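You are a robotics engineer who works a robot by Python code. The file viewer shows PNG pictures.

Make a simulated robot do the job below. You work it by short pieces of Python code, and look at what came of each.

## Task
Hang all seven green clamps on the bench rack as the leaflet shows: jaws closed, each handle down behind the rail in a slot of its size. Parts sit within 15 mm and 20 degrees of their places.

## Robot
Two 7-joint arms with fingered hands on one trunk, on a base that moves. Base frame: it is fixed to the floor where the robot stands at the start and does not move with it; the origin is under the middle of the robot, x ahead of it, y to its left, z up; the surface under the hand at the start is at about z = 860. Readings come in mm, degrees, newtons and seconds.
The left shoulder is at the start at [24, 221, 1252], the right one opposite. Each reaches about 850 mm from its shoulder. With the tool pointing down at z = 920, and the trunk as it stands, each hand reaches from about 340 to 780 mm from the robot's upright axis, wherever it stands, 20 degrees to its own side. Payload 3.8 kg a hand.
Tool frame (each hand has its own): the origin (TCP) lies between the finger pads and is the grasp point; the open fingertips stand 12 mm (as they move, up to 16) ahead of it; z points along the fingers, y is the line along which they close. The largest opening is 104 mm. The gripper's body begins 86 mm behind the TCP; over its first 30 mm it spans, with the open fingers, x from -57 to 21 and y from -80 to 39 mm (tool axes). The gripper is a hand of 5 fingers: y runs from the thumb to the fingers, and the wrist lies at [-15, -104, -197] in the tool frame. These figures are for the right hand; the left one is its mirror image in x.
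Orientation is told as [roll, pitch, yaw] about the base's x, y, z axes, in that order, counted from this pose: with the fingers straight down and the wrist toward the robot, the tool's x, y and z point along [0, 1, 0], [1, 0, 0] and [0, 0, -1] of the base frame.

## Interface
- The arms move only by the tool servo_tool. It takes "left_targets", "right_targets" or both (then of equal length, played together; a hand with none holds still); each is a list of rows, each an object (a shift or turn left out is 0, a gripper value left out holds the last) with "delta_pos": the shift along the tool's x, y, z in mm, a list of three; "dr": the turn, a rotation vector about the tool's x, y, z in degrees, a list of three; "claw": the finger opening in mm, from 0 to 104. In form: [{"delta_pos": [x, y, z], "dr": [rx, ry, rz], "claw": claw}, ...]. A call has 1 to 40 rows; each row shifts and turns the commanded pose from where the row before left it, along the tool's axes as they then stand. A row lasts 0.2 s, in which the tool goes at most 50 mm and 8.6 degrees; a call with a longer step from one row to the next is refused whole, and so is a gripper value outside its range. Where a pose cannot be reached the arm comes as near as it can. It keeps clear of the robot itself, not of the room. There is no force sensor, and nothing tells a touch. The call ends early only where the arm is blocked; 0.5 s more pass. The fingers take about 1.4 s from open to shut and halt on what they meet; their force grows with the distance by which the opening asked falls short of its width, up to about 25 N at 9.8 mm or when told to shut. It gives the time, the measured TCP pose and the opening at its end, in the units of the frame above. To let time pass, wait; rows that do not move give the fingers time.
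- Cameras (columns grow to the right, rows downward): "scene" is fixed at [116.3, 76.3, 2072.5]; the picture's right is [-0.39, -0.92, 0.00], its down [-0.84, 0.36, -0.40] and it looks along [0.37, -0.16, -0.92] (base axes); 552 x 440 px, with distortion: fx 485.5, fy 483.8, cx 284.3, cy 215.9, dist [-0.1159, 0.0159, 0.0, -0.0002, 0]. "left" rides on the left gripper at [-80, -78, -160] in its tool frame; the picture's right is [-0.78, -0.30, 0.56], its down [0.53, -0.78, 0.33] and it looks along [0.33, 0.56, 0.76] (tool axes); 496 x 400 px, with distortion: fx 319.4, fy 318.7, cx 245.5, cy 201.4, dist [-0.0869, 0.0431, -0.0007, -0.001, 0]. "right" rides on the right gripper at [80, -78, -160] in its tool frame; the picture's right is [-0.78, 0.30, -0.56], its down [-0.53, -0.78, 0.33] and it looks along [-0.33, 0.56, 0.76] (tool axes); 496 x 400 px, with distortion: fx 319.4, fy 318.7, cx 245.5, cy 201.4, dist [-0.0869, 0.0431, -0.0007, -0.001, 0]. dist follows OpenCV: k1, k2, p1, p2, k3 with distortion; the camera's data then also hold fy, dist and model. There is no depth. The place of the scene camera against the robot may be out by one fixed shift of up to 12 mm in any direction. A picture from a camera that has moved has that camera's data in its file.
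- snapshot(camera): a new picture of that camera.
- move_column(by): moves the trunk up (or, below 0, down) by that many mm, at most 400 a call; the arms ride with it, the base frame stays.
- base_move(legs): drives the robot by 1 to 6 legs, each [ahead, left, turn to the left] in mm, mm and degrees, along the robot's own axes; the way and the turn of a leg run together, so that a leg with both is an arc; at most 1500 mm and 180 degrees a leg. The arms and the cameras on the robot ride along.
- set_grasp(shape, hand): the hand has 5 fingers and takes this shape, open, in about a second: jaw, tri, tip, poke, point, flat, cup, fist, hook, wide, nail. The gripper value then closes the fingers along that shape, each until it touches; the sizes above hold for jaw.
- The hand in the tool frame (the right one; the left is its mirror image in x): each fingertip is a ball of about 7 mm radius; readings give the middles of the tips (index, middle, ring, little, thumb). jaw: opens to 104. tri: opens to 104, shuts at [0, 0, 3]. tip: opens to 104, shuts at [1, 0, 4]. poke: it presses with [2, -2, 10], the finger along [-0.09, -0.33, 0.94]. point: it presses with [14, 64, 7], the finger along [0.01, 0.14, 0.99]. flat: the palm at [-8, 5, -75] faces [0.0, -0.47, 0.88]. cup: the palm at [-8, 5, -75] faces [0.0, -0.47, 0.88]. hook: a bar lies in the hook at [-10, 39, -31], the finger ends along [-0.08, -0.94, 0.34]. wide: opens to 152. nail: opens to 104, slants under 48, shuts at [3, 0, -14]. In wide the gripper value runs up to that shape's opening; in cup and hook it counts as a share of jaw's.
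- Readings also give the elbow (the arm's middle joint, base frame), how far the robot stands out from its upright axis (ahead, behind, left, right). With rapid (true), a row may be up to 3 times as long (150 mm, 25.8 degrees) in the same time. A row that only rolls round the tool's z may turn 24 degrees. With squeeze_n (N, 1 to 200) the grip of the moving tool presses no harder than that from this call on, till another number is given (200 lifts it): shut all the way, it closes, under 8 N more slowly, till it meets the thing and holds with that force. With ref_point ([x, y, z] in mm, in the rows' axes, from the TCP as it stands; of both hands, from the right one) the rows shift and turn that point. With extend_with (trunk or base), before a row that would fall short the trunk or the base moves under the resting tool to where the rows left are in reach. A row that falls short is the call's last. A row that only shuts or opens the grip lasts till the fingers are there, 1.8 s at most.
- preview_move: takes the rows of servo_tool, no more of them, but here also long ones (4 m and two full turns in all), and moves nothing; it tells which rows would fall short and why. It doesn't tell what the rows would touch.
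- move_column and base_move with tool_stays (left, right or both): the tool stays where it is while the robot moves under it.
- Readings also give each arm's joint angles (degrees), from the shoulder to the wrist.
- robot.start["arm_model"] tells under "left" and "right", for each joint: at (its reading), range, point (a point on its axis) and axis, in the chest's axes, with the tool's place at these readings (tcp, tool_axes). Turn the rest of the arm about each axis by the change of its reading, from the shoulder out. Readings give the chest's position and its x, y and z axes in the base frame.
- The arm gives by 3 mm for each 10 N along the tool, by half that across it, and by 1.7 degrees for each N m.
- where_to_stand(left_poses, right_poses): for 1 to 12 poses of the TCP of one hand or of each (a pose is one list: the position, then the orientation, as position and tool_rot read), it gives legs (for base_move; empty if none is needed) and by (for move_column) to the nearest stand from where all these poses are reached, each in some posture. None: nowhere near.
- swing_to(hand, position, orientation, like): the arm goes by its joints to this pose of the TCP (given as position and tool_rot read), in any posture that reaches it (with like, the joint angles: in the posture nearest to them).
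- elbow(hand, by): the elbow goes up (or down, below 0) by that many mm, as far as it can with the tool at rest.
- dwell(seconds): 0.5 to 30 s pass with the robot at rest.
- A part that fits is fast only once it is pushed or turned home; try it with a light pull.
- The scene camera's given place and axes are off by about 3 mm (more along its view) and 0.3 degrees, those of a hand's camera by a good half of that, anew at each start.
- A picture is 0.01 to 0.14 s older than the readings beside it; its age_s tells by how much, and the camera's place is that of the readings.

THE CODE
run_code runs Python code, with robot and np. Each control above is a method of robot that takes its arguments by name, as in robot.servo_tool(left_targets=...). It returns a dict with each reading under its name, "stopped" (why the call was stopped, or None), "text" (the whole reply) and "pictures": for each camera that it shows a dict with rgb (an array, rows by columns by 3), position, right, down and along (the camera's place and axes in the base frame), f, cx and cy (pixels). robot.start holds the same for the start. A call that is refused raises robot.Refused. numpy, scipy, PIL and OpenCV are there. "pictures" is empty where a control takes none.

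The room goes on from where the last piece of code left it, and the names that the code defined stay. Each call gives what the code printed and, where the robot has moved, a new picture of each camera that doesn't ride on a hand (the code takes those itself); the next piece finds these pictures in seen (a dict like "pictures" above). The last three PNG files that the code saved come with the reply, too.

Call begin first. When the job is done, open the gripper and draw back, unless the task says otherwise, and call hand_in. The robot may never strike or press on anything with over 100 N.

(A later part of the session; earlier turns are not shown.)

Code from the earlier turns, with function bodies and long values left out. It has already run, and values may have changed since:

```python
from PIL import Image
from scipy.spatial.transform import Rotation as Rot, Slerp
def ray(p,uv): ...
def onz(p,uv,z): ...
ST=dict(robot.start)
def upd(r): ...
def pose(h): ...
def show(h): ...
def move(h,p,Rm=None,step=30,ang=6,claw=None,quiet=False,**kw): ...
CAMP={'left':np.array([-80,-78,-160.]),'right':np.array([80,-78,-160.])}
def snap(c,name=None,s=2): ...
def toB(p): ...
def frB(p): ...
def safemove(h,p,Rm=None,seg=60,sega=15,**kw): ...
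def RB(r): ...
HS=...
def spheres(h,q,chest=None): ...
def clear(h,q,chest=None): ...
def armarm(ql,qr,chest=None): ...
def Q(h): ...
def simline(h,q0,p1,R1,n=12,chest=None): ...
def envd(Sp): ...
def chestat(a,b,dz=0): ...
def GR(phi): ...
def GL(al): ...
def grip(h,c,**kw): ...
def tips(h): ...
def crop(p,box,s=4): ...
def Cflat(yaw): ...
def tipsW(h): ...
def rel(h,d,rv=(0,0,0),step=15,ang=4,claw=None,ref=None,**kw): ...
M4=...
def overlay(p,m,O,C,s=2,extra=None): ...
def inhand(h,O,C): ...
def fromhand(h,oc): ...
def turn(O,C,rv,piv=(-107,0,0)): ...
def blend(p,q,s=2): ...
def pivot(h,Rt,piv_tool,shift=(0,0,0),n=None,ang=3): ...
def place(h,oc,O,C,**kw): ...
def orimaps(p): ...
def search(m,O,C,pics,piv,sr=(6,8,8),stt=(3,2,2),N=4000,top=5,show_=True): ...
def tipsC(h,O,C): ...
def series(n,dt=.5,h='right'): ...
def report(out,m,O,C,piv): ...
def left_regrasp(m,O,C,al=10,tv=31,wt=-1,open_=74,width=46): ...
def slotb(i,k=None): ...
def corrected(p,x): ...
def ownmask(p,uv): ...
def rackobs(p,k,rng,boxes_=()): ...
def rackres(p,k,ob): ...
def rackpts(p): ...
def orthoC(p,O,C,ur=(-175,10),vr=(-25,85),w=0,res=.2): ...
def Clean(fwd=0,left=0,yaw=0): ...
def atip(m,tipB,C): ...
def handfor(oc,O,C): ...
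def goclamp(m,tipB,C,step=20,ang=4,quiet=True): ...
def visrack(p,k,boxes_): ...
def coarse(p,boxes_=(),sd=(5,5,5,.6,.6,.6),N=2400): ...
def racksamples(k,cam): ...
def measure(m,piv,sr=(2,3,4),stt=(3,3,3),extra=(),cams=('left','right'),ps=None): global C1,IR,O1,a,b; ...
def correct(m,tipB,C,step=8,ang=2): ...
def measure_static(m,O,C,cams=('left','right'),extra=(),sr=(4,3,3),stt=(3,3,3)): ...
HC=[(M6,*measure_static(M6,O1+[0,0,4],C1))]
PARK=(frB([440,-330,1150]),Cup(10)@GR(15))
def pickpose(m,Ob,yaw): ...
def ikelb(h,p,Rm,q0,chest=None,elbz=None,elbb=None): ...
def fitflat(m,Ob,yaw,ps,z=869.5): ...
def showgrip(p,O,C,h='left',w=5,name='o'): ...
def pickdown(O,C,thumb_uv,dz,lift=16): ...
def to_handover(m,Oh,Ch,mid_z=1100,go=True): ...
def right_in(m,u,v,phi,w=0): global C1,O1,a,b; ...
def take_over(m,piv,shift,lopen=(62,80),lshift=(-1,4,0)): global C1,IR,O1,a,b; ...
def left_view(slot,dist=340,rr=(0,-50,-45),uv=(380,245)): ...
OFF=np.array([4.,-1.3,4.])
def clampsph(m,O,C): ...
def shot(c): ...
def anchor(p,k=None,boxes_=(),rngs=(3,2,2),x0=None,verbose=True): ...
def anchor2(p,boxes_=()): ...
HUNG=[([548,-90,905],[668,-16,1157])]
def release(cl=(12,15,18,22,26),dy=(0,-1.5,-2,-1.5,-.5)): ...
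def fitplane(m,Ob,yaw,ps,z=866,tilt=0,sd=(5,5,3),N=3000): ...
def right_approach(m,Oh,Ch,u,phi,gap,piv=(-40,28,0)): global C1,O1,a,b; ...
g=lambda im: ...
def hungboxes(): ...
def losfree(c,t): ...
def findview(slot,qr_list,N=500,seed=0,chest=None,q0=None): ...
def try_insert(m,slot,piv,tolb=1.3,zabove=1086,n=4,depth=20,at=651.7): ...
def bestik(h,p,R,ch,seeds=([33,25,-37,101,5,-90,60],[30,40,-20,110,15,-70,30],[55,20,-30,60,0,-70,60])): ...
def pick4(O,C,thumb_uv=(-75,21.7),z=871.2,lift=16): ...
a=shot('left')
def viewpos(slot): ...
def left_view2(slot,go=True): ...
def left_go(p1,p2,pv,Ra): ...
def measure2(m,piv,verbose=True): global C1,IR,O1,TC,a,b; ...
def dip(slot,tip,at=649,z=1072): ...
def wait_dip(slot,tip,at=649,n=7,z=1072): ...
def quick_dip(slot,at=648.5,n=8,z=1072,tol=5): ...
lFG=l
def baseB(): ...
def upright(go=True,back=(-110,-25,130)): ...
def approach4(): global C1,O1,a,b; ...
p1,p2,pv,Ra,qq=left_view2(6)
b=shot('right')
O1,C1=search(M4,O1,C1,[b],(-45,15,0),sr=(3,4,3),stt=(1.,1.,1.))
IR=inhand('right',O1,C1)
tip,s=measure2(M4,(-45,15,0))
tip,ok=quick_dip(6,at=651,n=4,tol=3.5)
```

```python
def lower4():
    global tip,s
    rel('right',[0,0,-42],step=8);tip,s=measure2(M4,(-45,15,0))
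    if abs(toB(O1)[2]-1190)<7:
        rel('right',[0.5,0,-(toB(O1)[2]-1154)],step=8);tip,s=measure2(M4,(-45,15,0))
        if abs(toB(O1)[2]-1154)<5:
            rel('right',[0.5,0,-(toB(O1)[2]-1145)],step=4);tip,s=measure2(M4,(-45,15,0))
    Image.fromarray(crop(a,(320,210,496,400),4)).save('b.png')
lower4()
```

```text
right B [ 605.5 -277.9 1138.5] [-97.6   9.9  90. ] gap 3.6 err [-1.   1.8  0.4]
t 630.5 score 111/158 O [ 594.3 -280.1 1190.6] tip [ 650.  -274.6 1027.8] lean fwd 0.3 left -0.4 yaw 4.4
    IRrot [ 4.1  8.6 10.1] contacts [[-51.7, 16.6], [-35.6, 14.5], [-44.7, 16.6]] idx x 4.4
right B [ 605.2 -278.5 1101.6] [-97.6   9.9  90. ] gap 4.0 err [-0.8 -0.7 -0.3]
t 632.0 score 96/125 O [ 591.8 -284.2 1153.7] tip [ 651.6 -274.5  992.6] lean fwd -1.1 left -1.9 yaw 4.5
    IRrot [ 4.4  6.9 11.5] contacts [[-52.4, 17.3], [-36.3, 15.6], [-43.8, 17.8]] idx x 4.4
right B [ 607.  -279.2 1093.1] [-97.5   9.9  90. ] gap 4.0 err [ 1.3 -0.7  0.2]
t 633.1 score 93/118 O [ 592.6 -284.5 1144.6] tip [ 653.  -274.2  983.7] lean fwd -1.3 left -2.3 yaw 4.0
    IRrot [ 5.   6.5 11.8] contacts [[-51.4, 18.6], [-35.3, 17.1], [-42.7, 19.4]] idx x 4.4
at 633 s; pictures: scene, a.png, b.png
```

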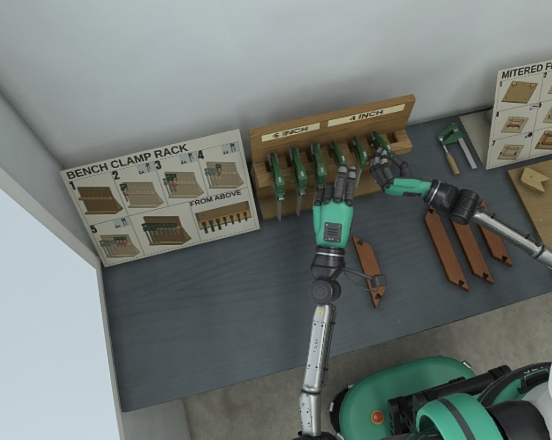

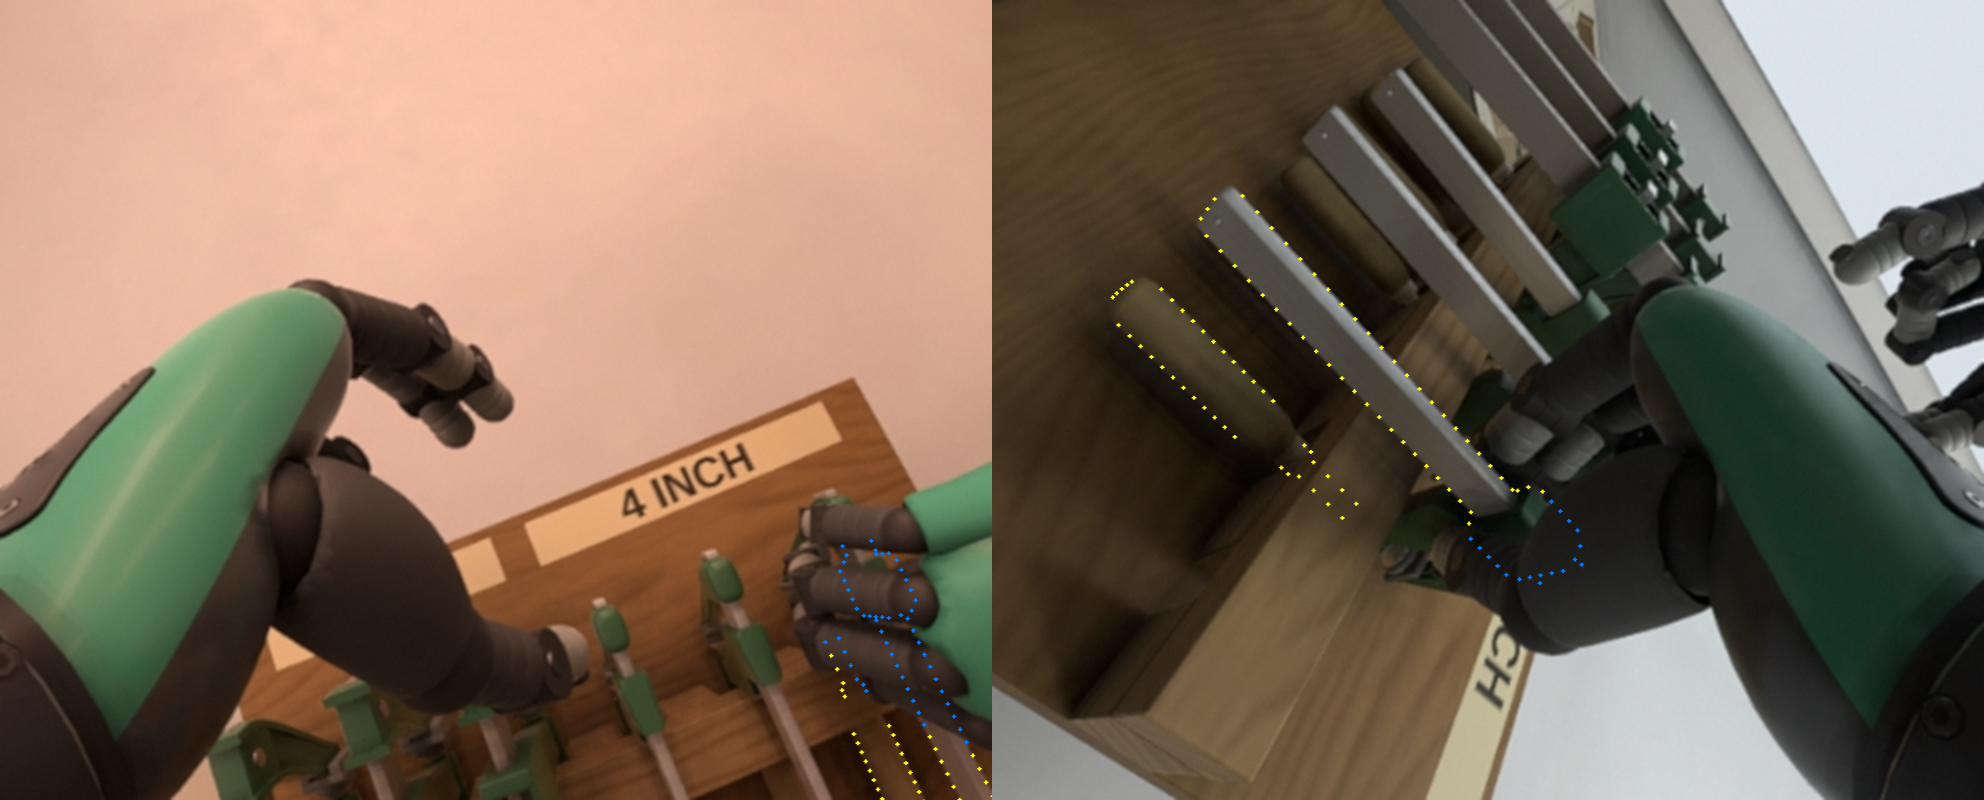

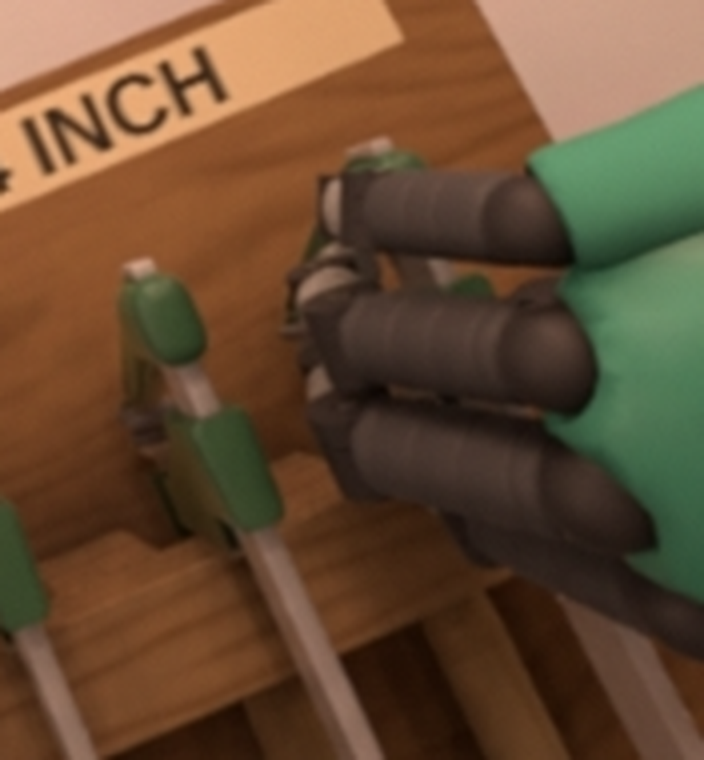

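```python
rel('right',[2.5,4,-1],[-1.2,0,0],step=3,ang=1);rel('right',[0,0,-3],step=2);tip,s=measure2(M4,(-45,15,0))
release(cl=(7,10,13,16,20),dy=(0,-1.,-1.2,-1.0,-.5))
rel('right',[-26,-3,0],step=6)
Os,Cs=measure_static(M4,frB([595,slotb(6)-3,1140]),Clean(0,0,3))
print(((tipsW('right')+frB([2.5,1,5])-Os)@Cs).round(1).tolist())
```

```text
right B [ 609.8 -275.8 1094.1] [-97.2  11.3  90.2] gap 4.0 err [ 0.4 -0.7  2. ]
right B [ 607.7 -274.6 1088.7] [-97.2  11.3  90.2] gap 3.7 err [-2.2  1.2 -2.4]
t 634.8 score 89/112 O [ 594.  -278.4 1141. ] tip [ 654.4 -274.3  979.8] lean fwd -1.3 left 0.0 yaw 4.2
    IRrot [ 4.8  6.6 11. ] contacts [[-50.3, 17.3], [-34.1, 15.7], [-41.8, 18.0]] idx x 4.4
right jaw 18.3 [[6.0, 15.9, 3.8], [-11.0, 17.0, 3.9], [-29.1, 18.2, 1.1], [-42.9, 18.7, -12.5], [-0.5, -16.4, 3.7]]
right B [ 584.8 -281.2 1088.9] [-97.2  11.3  90.2] gap 18.4 err [ 3.  -0.3 -0.2]
left anchor 87/87 [4.5, 0.9, 1.7, 0.2, 0.0, -0.0] right anchor 42/43 [1.9, 1.0, 6.2, -0.1, -0.2, 0.1] score 91/123 O [ 595.6 -277.9 1140.4] tip [ 654.2 -272.4  978.6] lean fwd -0.7 left -0.4 yaw 4.4
[[-55.0, -5.6, 12.8], [-38.7, -7.7, 17.2], [-21.6, -12.9, 21.5], [-9.7, -28.1, 23.4], [-42.2, -4.3, -17.5]]
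at 638 s; pictures: scene, a.png
```

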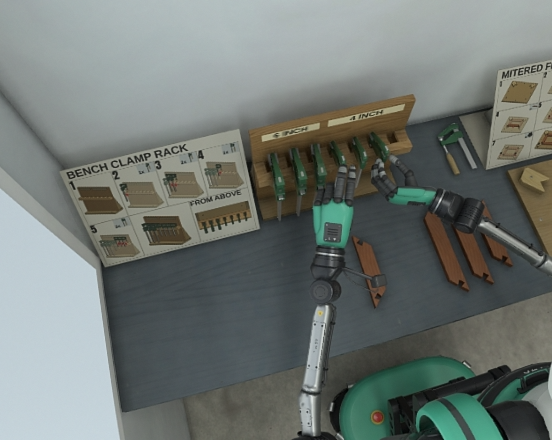

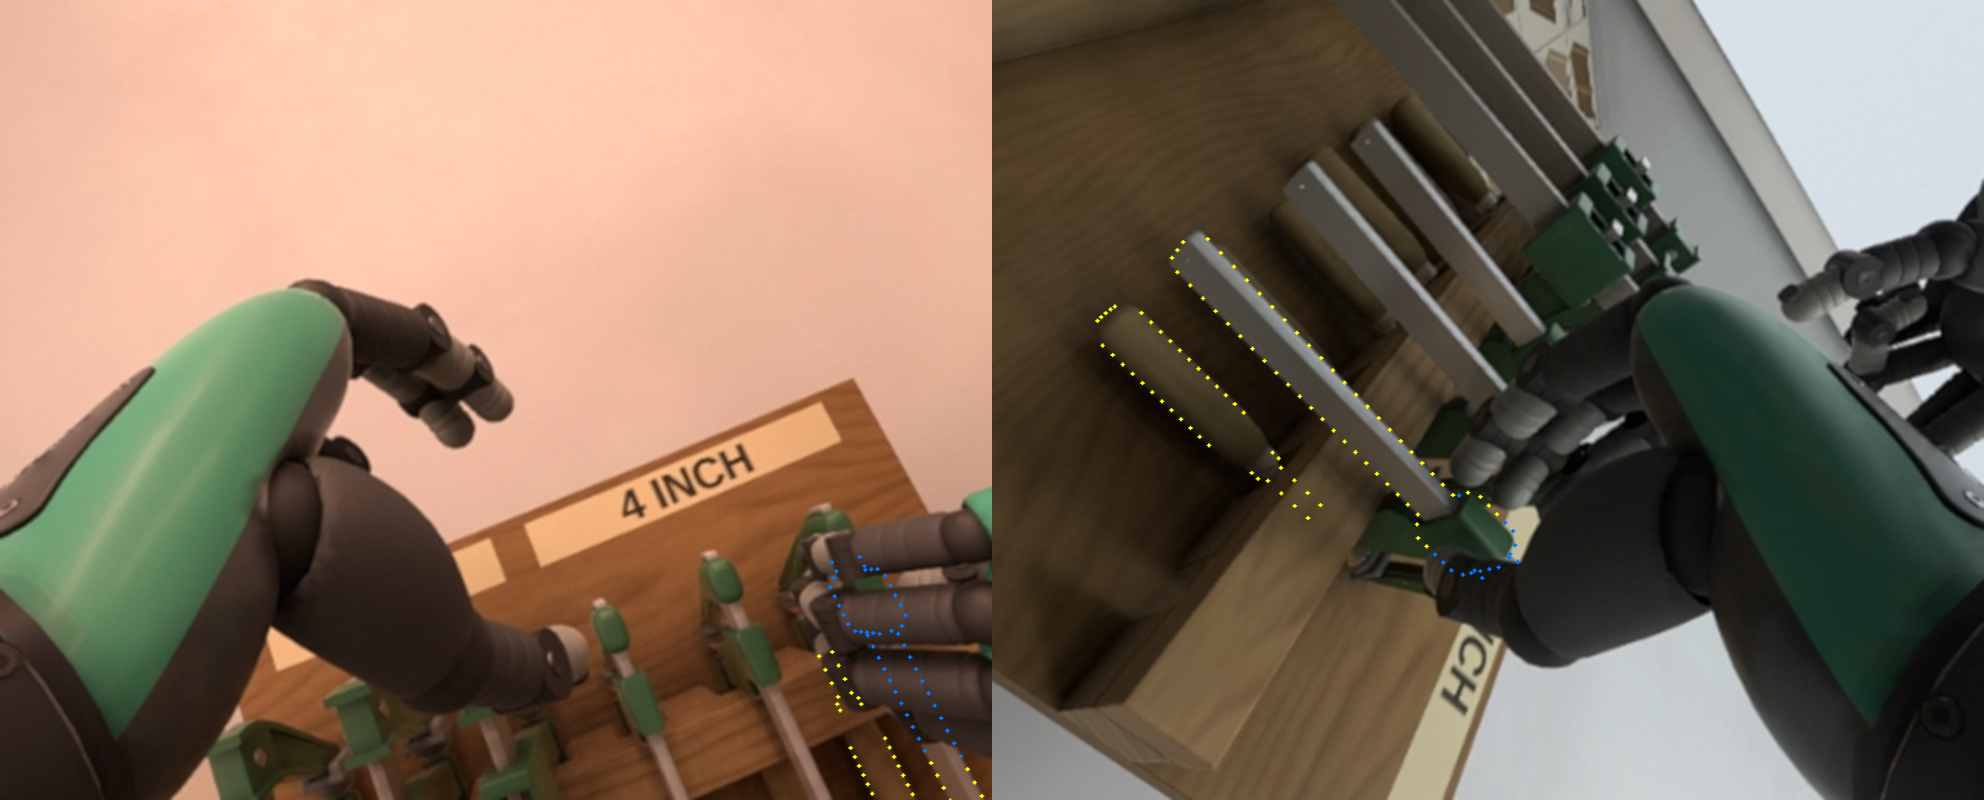

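```python
rel('right',[-1,7,0],step=2);rel('right',[0,-3,0],step=2)
rel('right',[-30,-4,0],step=8);rel('right',[-60,-50,25],step=15,ang=4)
Os,Cs=measure_static(M4,frB([596,slotb(6),1140]),Clean(0,0,0));show('right')
HC.append((M4,Os,Cs));HUNG[:]=[([548,-138,905],[668,-16,1157]),([580,-283,980],[668,-168,1146])]
pR=frB([450,-530,1140]);qr=simline('right',Q('right'),pR,PARK[1])
pL=frB([450,-205,1120]);RL=RB([0,-25,8])
qa=simline('left',Q('left'),frB([460,-165,1170]),pose('left')[1]);qb=simline('left',qa,pL,RL)
```

```text
right B [ 582.2 -275.8 1089.1] [-97.2  11.3  90.2] gap 18.4 err [-1.6 -1.6  0.2]
right B [ 582.2 -278.1 1089.2] [-97.3  11.2  90.1] gap 18.4 err [0.  0.7 0.1]
right B [ 552.8 -281.5 1089.7] [-97.2  11.3  90.2] gap 18.4 err [0.6 0.6 0.5]
right B [ 492.  -332.7 1114.5] [-97.2  11.3  90.2] gap 18.4 err [-0.8 -1.2 -0.2]
left anchor 94/94 [4.3, 0.8, 1.8, 0.2, 0.0, -0.0] right anchor 88/102 [4.0, 3.1, 3.9, 0.1, -0.4, -0.3] score 139/187 O [ 596.9 -276.5 1141.3] tip [ 653.4 -273.   978.7] lean fwd 0.1 left 0.1 yaw 3.9
right [ 440.2 -398.7 1114.5] [-97.2  11.3  90.2] gap 18.4 q [ 26.3  24.7 -39.6 115.9  25.4 -26.4 -92.6] elb [   5.5 -702.5 1009.6] t 642.5
right line: q [ 16.8  72.8 -17.2 128.8  90.2 -21.1 -95.8] err 0.0 margin 15 clear (91, 'hung1') elbow [  25.2 -864.4 1164.8]
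left line: q [ -5.1  42.5   1.  127.9 -26.1  -3.   77.4] err 0.0 margin 16 clear (37, 'hung0') elbow [ -28.5   51.5 1032.4]
left line: q [ 42.9  42.  -37.6 132.2  11.3 -93.5  55.4] err 0.1 margin 5 clear (62, 'hung0') elbow [ 137.4   36.5 1089.6]
at 643 s; pictures: scene, a.png
```

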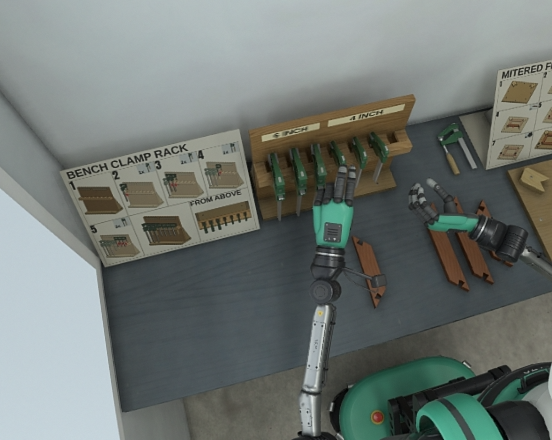

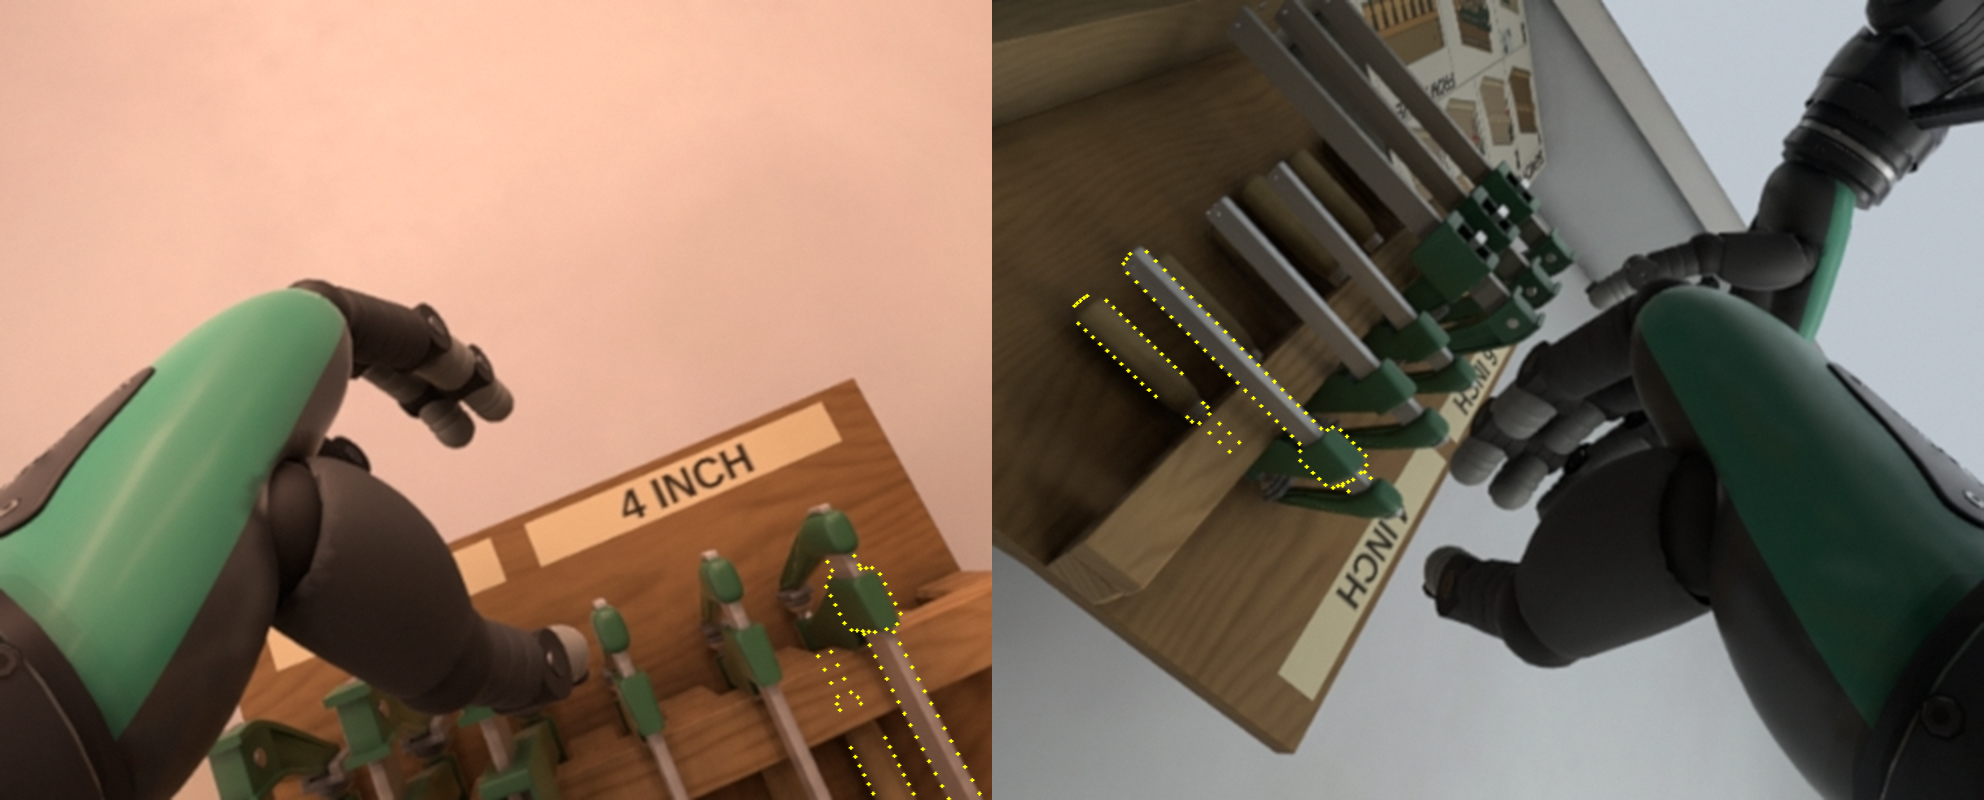

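```python
pl_,Rl_=lFG['poses']['left']
for nm,uv in(('mcp top',(322,283)),('prox',(380,293)),('pip out',(438,310)),('pip c',(428,328)),('mid',(462,342)),('dip out',(492,360)),('dip c',(482,372)),('tip out',(514,400)),('tip c',(490,405))):
    o,d=ray(lFG,(uv[0]/2,uv[1]/2));o=Rl_.T@(o-pl_);d=Rl_.T@d
    print(nm,[(o+d*(x-o[0])/d[0]).round(1).tolist() for x in(-16,-9)])
print(HS)
# camera body against the leaflet
for nm,uv in(('leaf top-left',(704,75)),):
    print(nm,[toB(onz(lFG,(uv[0]/2,uv[1]/2),z)).round().tolist() for z in(1060,1080,1100)])
Image.fromarray(crop(lFG,(150,120,280,240),7)).save('a.png')
```

```text
mcp top [[-16.0, 39.5, -77.7], [-9.0, 52.0, -69.0]]
prox [[-16.0, 52.1, -54.1], [-9.0, 65.9, -42.9]]
pip out [[-16.0, 65.1, -23.2], [-9.0, 80.3, -8.6]]
pip c [[-16.0, 50.6, -33.8], [-9.0, 64.2, -20.4]]
mid [[-16.0, 55.7, -14.4], [-9.0, 69.9, 1.1]]
dip out [[-16.0, 57.4, 4.0], [-9.0, 71.7, 21.5]]
dip c [[-16.0, 45.9, -8.0], [-9.0, 59.0, 8.2]]
tip out [[-16.0, 41.5, 8.9], [-9.0, 54.2, 27.0]]
tip c [[-16.0, 30.7, -11.4], [-9.0, 42.3, 4.5]]
[[   6.   30.    0.   12.]
 [ -11.   30.    0.   12.]
 [ -28.   30.   -3.   12.]
 [ -43.   30.  -18.   12.]
 [   0.  -30.    0.   12.]
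 [   0.   45.  -35.   16.]
 [ -40.   45.  -40.   16.]
 [   0.  -45.  -40.   20.]
 [   0.   30.  -75.   22.]
 [ -35.   30.  -75.   22.]
 [  -5.  -40.  -85.   28.]
 [ -18.  -10. -105.   42.]
 [ -15.  -45. -130.   42.]
 [ -15.  -70. -160.   42.]
 [ -15. -104. -197.   55.]
 [  80.  -78. -160.   26.]
 [  40.  -78. -160.   18.]]
leaf top-left [[975.0, -659.0, 1060.0], [907.0, -655.0, 1080.0], [839.0, -651.0, 1100.0]]
at 643 s; pictures: a.png
```

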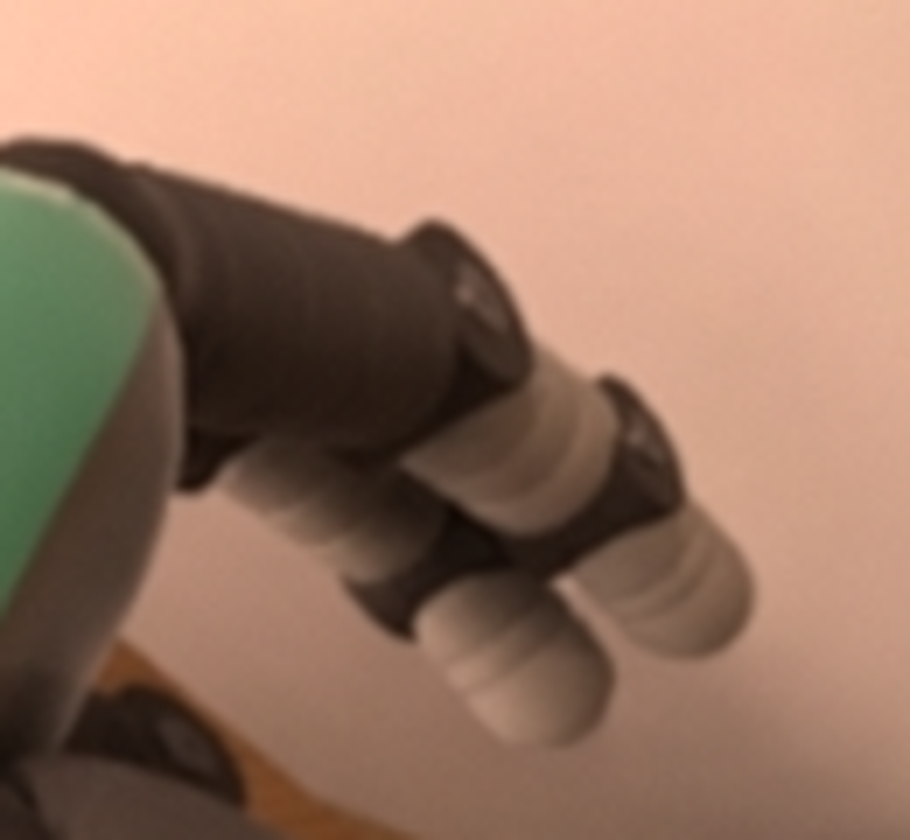

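```python
pL=frB([470,-205,1125]);RL=RB([0,-28,8])
qb=simline('left',Q('left'),pL,RL)
safemove('right',frB([455,-520,1140]),PARK[1],seg=110,sega=20)
if clear('left',qb)[0]>30:
    grip('left',62);safemove('left',pL,RL,seg=70,sega=20)
B=baseB();print(B)
for ba in(20,26,32):
    ch=chestat(ba,-770);p,R=pickpose(M4,(766,-612.7),0);q,e,pts=bestik('left',p,R,ch);print(ba,q,e)
```

```text
left line: q [ 45.8  43.  -40.7 129.4   9.7 -89.6  57.3] err 0.0 margin 11 clear (27, 'hung0') elbow [ 142.5   39.8 1099.1]
right [ 378.5 -579.  1137.2] [-75.3   0.1  92. ] gap 18.4 q [ 17.5  66.8 -16.9 128.   84.1 -25.1 -93.7] elb [ -87.7 -848.7 1141. ] t 645.1
   err [ 1.3 -0.1 -2.8] 0.3
left [ 435.2 -270.  1127.2] [  0.1 -27.9  -0.1] gap 62.5 q [ 45.6  42.8 -40.5 129.5   9.6 -89.9  57. ] elb [ 150.4   16.2 1097. ] t 649.4
   err [-1.2 -0.8  2.2] 0.1
[ -48.4 -369.     0. ]
20 [ 61.    7.8 -38.9  34.6  17.  -53.1  33.2] 0.005851393521624707
26 [ 59.    9.4 -39.   39.3  16.7 -55.   34.2] 0.0009393847485754483
32 [ 57.2  10.8 -39.   43.3  16.4 -56.6  35.1] 0.06517065011760136
at 649 s; pictures: scene
```

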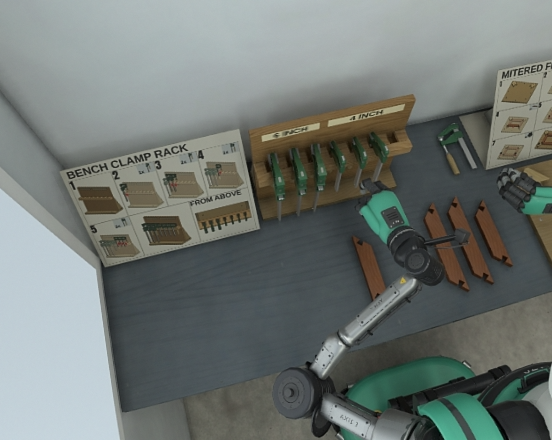

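```python
r=upd(robot.base_move(legs=[[0,-400,0]]));t0=ST['t'];B=baseB();print(B)
r=upd(robot.base_move(legs=[[float(28-B[0]),0,0]]));print(baseB(),ST['robot x, y, heading'],ST['t']-t0);show('left');show('right')
p,R=pickpose(M4,(767,-612.7),-0.3)
qa=simline('left',Q('left'),p+frB([-110,30,150]),R);qb=simline('left',qa,p+frB([-25,0,50]),R);qc=simline('left',qb,p+[0,0,30],R);qd=simline('left',qc,p,R)
print({k:round(v) for k,v in envd(spheres('left',qd)).items() if v<60},armarm(qa,Q('right')),armarm(qd,Q('right')))
```

```text
[ -49.6 -764.8    0. ]
[  27.7 -764.2    0. ] [-80.3, -760.5, -7.7] 1.3999999999999773
left [ 454.8 -673.4 1128.5] [  0.  -28.2   0. ] gap 62.5 q [ 45.6  42.8 -40.5 129.5   9.6 -89.8  57. ] elb [ 168.1 -384.8 1101.9] t 653.8
right [ 396.8 -983.1 1139.2] [-75.6   0.2  92. ] gap 18.4 q [ 17.5  66.7 -17.  128.1  83.9 -25.1 -93.5] elb [  -62.2 -1254.   1141.6] t 653.8
left line: q [ 52.4  34.  -39.3  93.6  29.1 -87.2  43.9] err 0.0 margin 17 clear (67, 'leaf2') elbow [ 253.6 -395.6 1104.7]
left line: q [ 57.9  18.  -45.7  58.8  22.6 -66.5  40.2] err 0.0 margin 29 clear (21, 'leaf2') elbow [ 291.9 -473.2 1105.5]
left line: q [ 62.2  11.9 -46.2  43.2  22.8 -58.7  36.9] err 0.1 margin 35 clear (10, 'table') elbow [ 307.3 -503.8 1121.3]
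left line: q [ 61.8   9.6 -46.7  37.1  22.2 -53.6  36.7] err 0.0 margin 33 clear (-20, 'table') elbow [ 307.4 -515.4 1118.5]
{'table': -20, 'wall': 11, 'leaf2': 15} 195.6422900425429 235.78424338219958
at 654 s; pictures: scene
```

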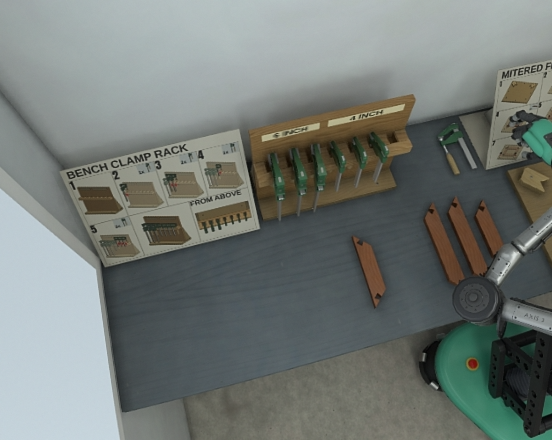

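```python
safemove('left',p+frB([-110,30,150]),R,seg=100,sega=20) and safemove('left',p+frB([-25,0,50]),R,seg=70,sega=20,step=20);tips('left')
l=shot('left');Oc,Cc=fitplane(M4,(767,-612.7),-0.3,[l],z=866,tilt=0.8,sd=(3,3,2))
print(((tipsW('left')-Oc)@Cc).round(1).tolist())
im=orthoC(l,frB([toB(Oc)[0],toB(Oc)[1],860]),Cflat(0),(-90,50),(-50,90),w=0)
Image.fromarray(im).save('a.png');Image.fromarray(overlay(l,M4,Oc,Cc,2)).save('b.png')
```

```text
left [ 497.2 -653.5 1074.5] [ -0.3 -13.8   1.9] gap 62.5 q [ 47.3  39.5 -38.4 114.4  20.6 -88.5  51.5] elb [ 178.3 -398.8 1098.2] t 654.8
   err [ 2.5  1.8 -0.5] 0.3
left [ 535.6 -638.9 1020.5] [ 0.  -0.2  3.5] gap 62.5 q [ 51.5  33.7 -38.6  94.5  28.2 -87.6  43.9] elb [ 198.4 -429.  1100.7] t 656.0
   err [ 0.9 -1.7 -1. ] 0.2
left [ 615.7 -679.5  923.1] [0.3 0.1 3.5] gap 62.5 q [ 57.2  17.7 -44.2  59.9  21.5 -67.5  39.7] elb [ 223.4 -508.9 1100.7] t 658.5
   err [ 1.1 -0.6  1.6] 0.3
left tri 62.5 [[-8.1, 38.4, 4.7], [7.7, 38.1, 4.0], [25.3, -6.8, -54.3], [36.6, -7.9, -61.1], [-0.1, -38.7, 3.2]]
plane z 866 fit [ 771.  -612.9   -0.6] score 39.4/100
[[-27.5, 26.5, 51.9], [-31.2, 41.8, 52.6], [-79.4, 49.3, 110.4], [-83.0, 60.0, 117.3], [-104.6, 18.0, 52.5]]
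at 658 s; pictures: scene, a.png, b.png
```

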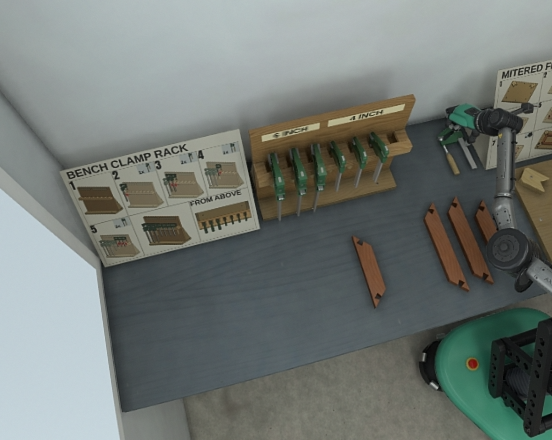

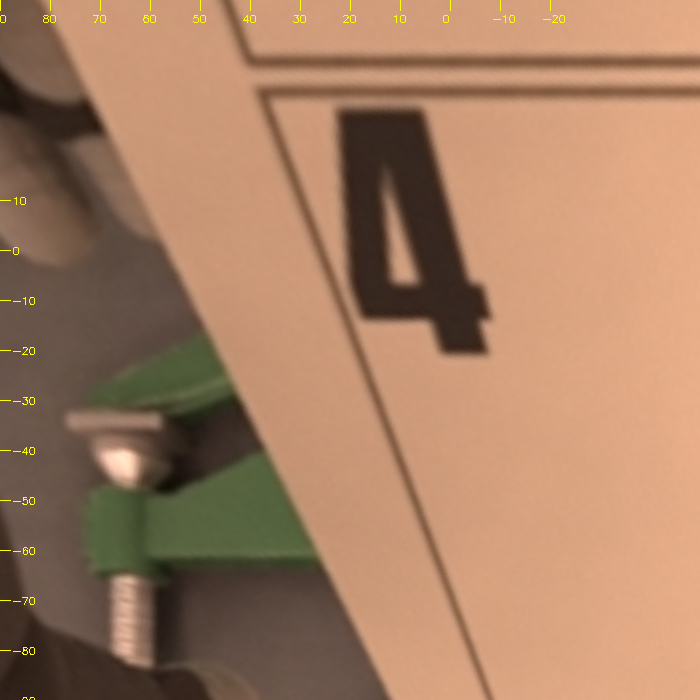

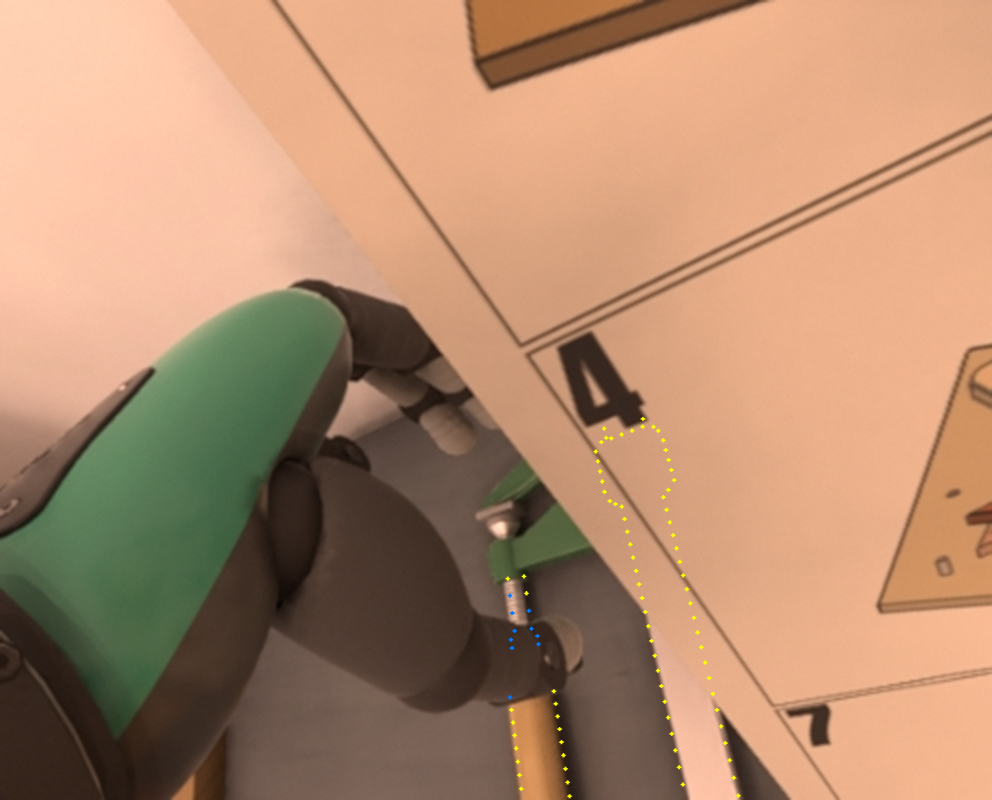

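```python
def tri2(ps,uvs):
    A=np.zeros((3,3));bb=np.zeros(3)
    for p_,uv in zip(ps,uvs):
        o,d=ray(p_,uv);d=d/np.linalg.norm(d);M=np.eye(3)-np.outer(d,d);A+=M;bb+=M@o
    return np.linalg.solve(A,bb)
P4=toB(tri2([lFG,l],[(843/2,267/2),(524/2,350/2)]));P7=toB(tri2([lFG,l],[(926/2,418/2),(777/2,708/2)]));print(P4,P7)
dirn=(P4-P7)[[0,2]];dirn/=np.linalg.norm(dirn);nrm=np.array([-dirn[1],dirn[0]]);print(dirn)
pfin,Rfin=pickpose(M4,(767,-612.7),-0.3);camf=toB(pfin+Rfin@CAMP['left']);print('cam final',camf,'dist',(camf-P4)[[0,2]]@nrm,'now',(toB(l['position'])-P4)[[0,2]]@nrm)
Og=frB([767,-612.7,866]);Cg=Cflat(-0.3)@Rot.from_rotvec([0,.8,0],degrees=True).as_matrix()
Image.fromarray(showgrip(l,Og,Cg)).save('a.png')
print('wall',toB(onz(l,(385/2,425/2),860)))
s_=snap('scene');Image.fromarray(crop(s_,(420,85,552,185),8)).save('b.png')
Image.fromarray(crop(shot('right'),(0,0,496,400),2)).save('c.png')
```

```text
[ 687.3 -654.7 1025. ] [ 645.1 -654.   947.4]
[0.5 0.9]
cam final [ 670.8 -679.5 1032.8] dist 18.167361361006506 now 62.69981800969013
wall [ 800.6 -488.6  860. ]
at 658 s; pictures: a.png, b.png, c.png
```

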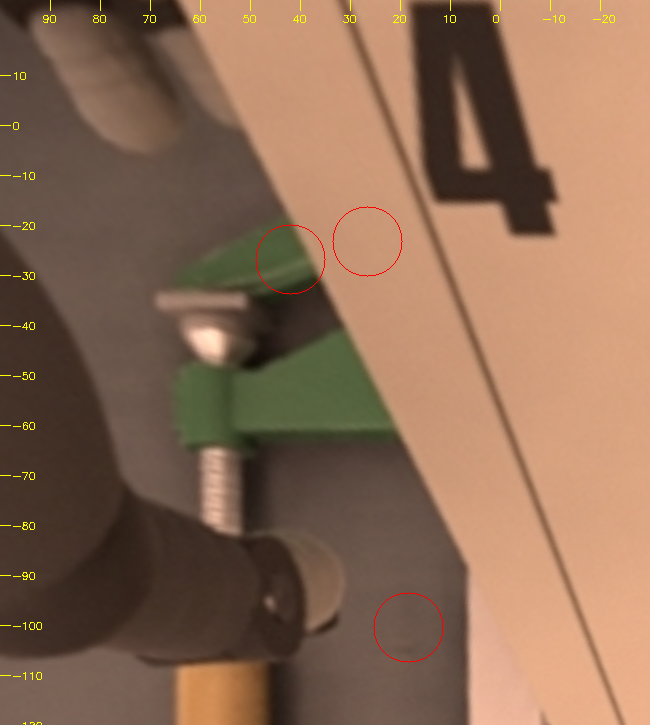

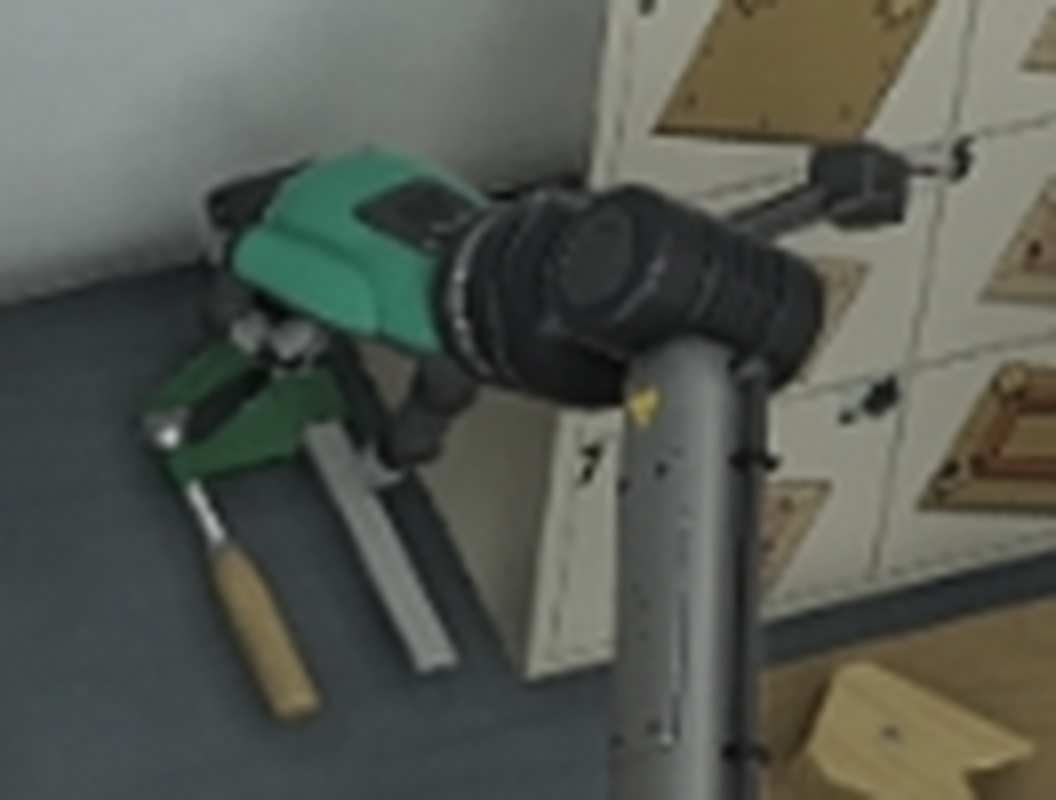

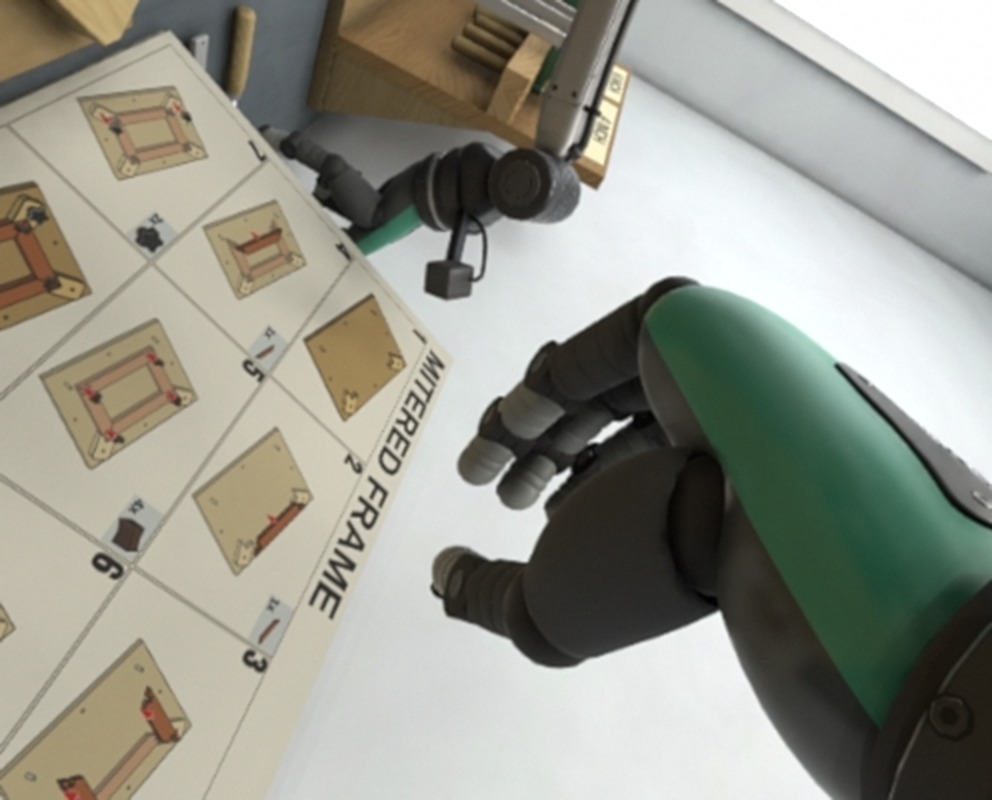

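```python
Og=frB([767,-612.2,866]);Cg0=Cflat(-0.3)
pg=Og+Cg0@np.array([-38,36.5,0]);pg[2]=871.2;Rg=Cg0@GL(0)
camf=toB(pg+Rg@CAMP['left']);print('cam',camf,(camf-P4)[[0,2]]@nrm)
qa=simline('left',Q('left'),pg+[0,0,50],Rg);qb=simline('left',qa,pg,Rg)
move('left',pg+[0,0,48],Rg,step=10,ang=3);move('left',pg+[0,0,20],Rg,step=6)
l=shot('left');print(((tipsW('left')-Og)@Cg).round(1).tolist())
Image.fromarray(showgrip(l,Og,Cg)).save('a.png');Image.fromarray(crop(l,(0,0,496,400),2)).save('b.png');Image.fromarray(crop(shot('right'),(100,40,320,200),4)).save('c.png')
```

```text
cam [ 652.6 -655.3 1032.5] 34.039592888954424
left line: q [ 61.1  16.4 -43.   48.8  31.5 -58.4  20.4] err 0.1 margin 39 clear (10, 'wall') elbow [ 305.4 -479.8 1119.7]
left line: q [ 59.8  13.3 -43.8  40.4  31.  -50.7  19. ] err 0.0 margin 36 clear (-21, 'table') elbow [ 304.8 -495.5 1112.1]
left [ 639.3 -671.8  919.2] [-0.3 -0.2 -7.9] gap 62.5 q [ 60.5  16.7 -42.6  49.6  31.1 -58.2  21. ] elb [ 231.9 -514.2 1115.4] t 659.7
   err [-1.5  0.7  0. ] 0.6
left [ 641.1 -670.8  890.6] [-0.2 -0.2 -8.5] gap 62.5 q [ 59.9  14.7 -42.8  44.1  31.  -53.5  19.2] elb [ 230.5 -523.8 1111.7] t 661.0
   err [ 0.3  1.7 -0.6] 0.3
[[0.1, 30.0, 20.1], [-0.1, 45.8, 20.7], [-46.0, 63.7, 78.2], [-47.2, 75.1, 84.9], [-77.0, 38.2, 20.2]]
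at 661 s; pictures: scene, a.png, b.png, c.png
```

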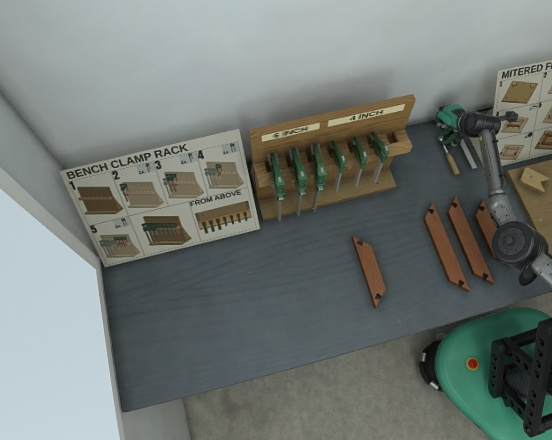

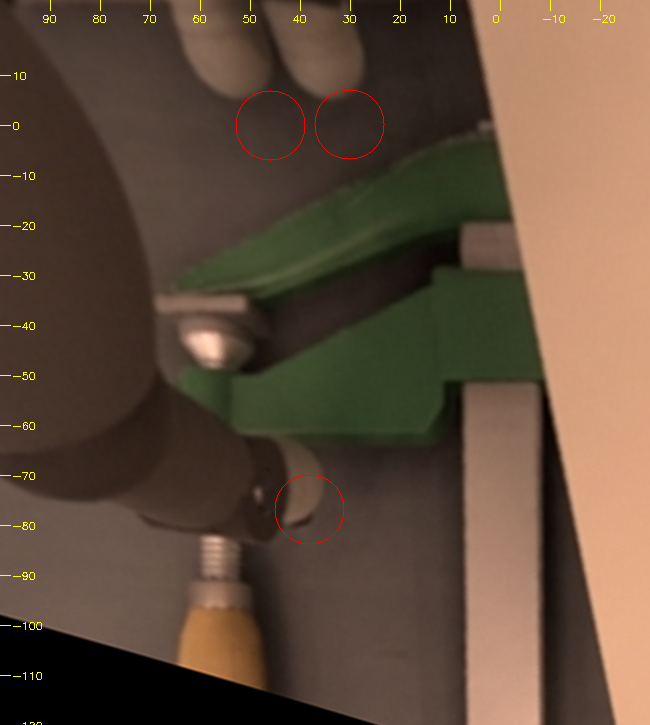

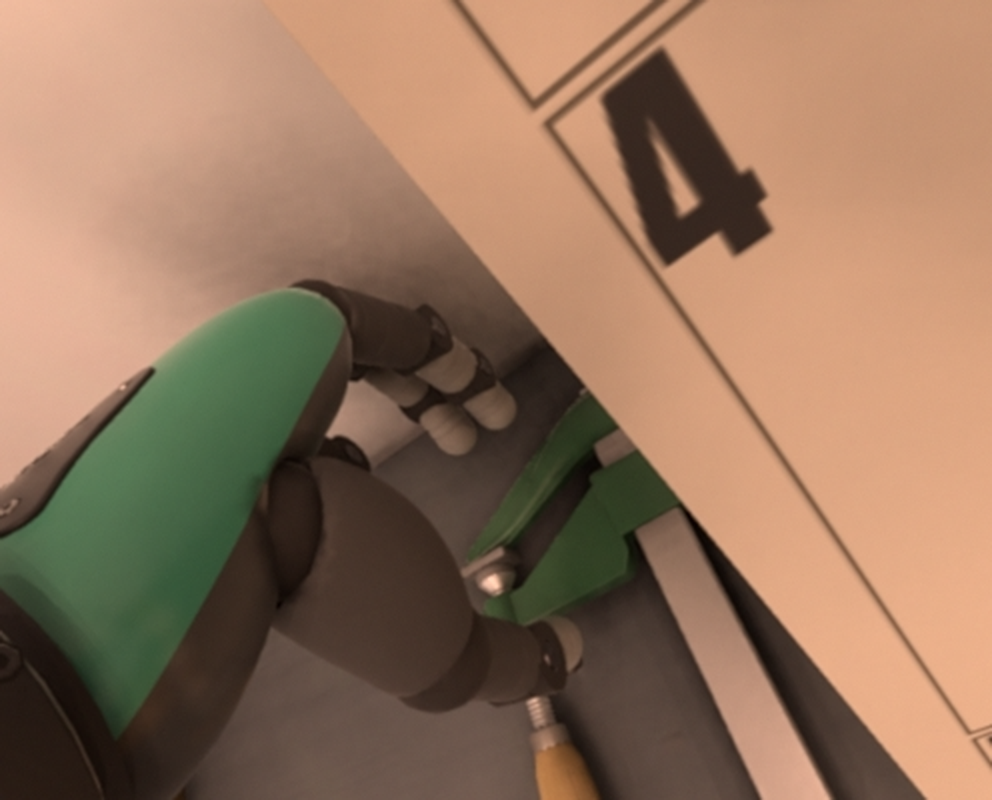

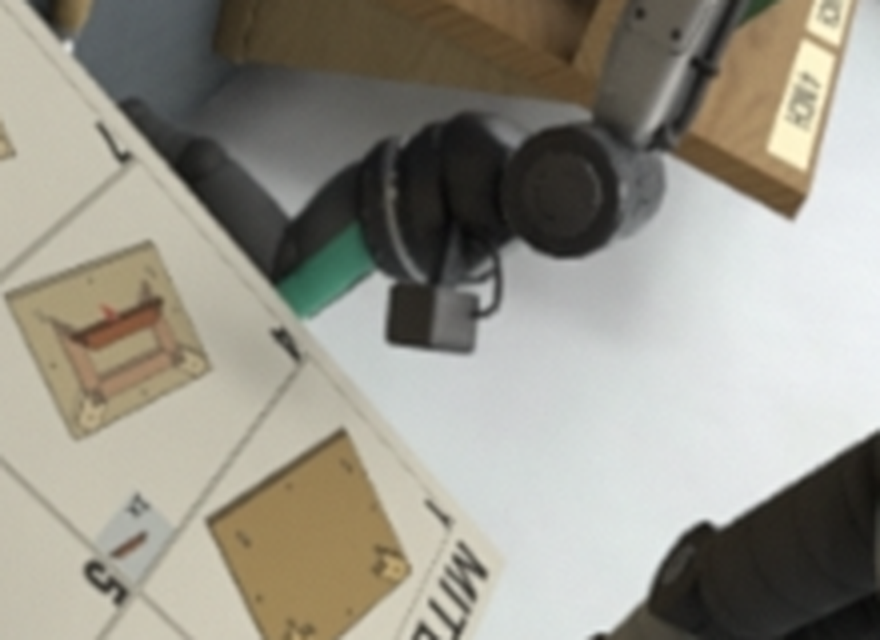

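```python
rel('left',[0,-2,-15.5],step=5);z2=(pose('left')[0][2]+2*875.3)/3;rel('left',[0,0,871.6-z2],step=2)
p1=shot('left');grip('left',0,squeeze_n=7);tips('left');grip('left',0,squeeze_n=14);tips('left');p2=shot('left')
rel('left',[-12,12,2],step=4);tips('left');p3=shot('left')
Image.fromarray(np.hstack([crop(p,(150,110,430,400),2) for p in(p1,p2,p3)])).save('a.png')
```

```text
left B [ 729.  -576.1  875.4] [-0.2 -0.2 -8.5] gap 62.5 err [-0.3 -0.4  0.3]
left B [ 729.8 -576.5  871.6] [-0.2 -0.2 -8.4] gap 62.4 err [ 0.9 -0.4 -0.1]
left tri 49.4 [[-8.8, 34.2, 4.0], [8.6, 26.5, 3.9], [25.3, -6.8, -54.3], [36.6, -7.9, -61.1], [-0.3, -33.6, 3.4]]
left tri 43.0 [[-8.2, 32.2, 4.0], [8.7, 23.1, 4.3], [24.9, -7.0, -58.6], [35.4, -7.8, -65.5], [0.5, -31.4, 3.0]]
left B [ 717.6 -565.8  872.8] [-0.3 -0.4 -8.6] gap 41.4 err [ 0.2 -0.8 -0.8]
left tri 41.4 [[-8.6, 31.6, 4.2], [8.7, 23.1, 4.3], [25.0, -4.5, -64.3], [37.0, -5.2, -70.7], [0.5, -31.1, 3.4]]
at 667 s; pictures: scene, a.png
```

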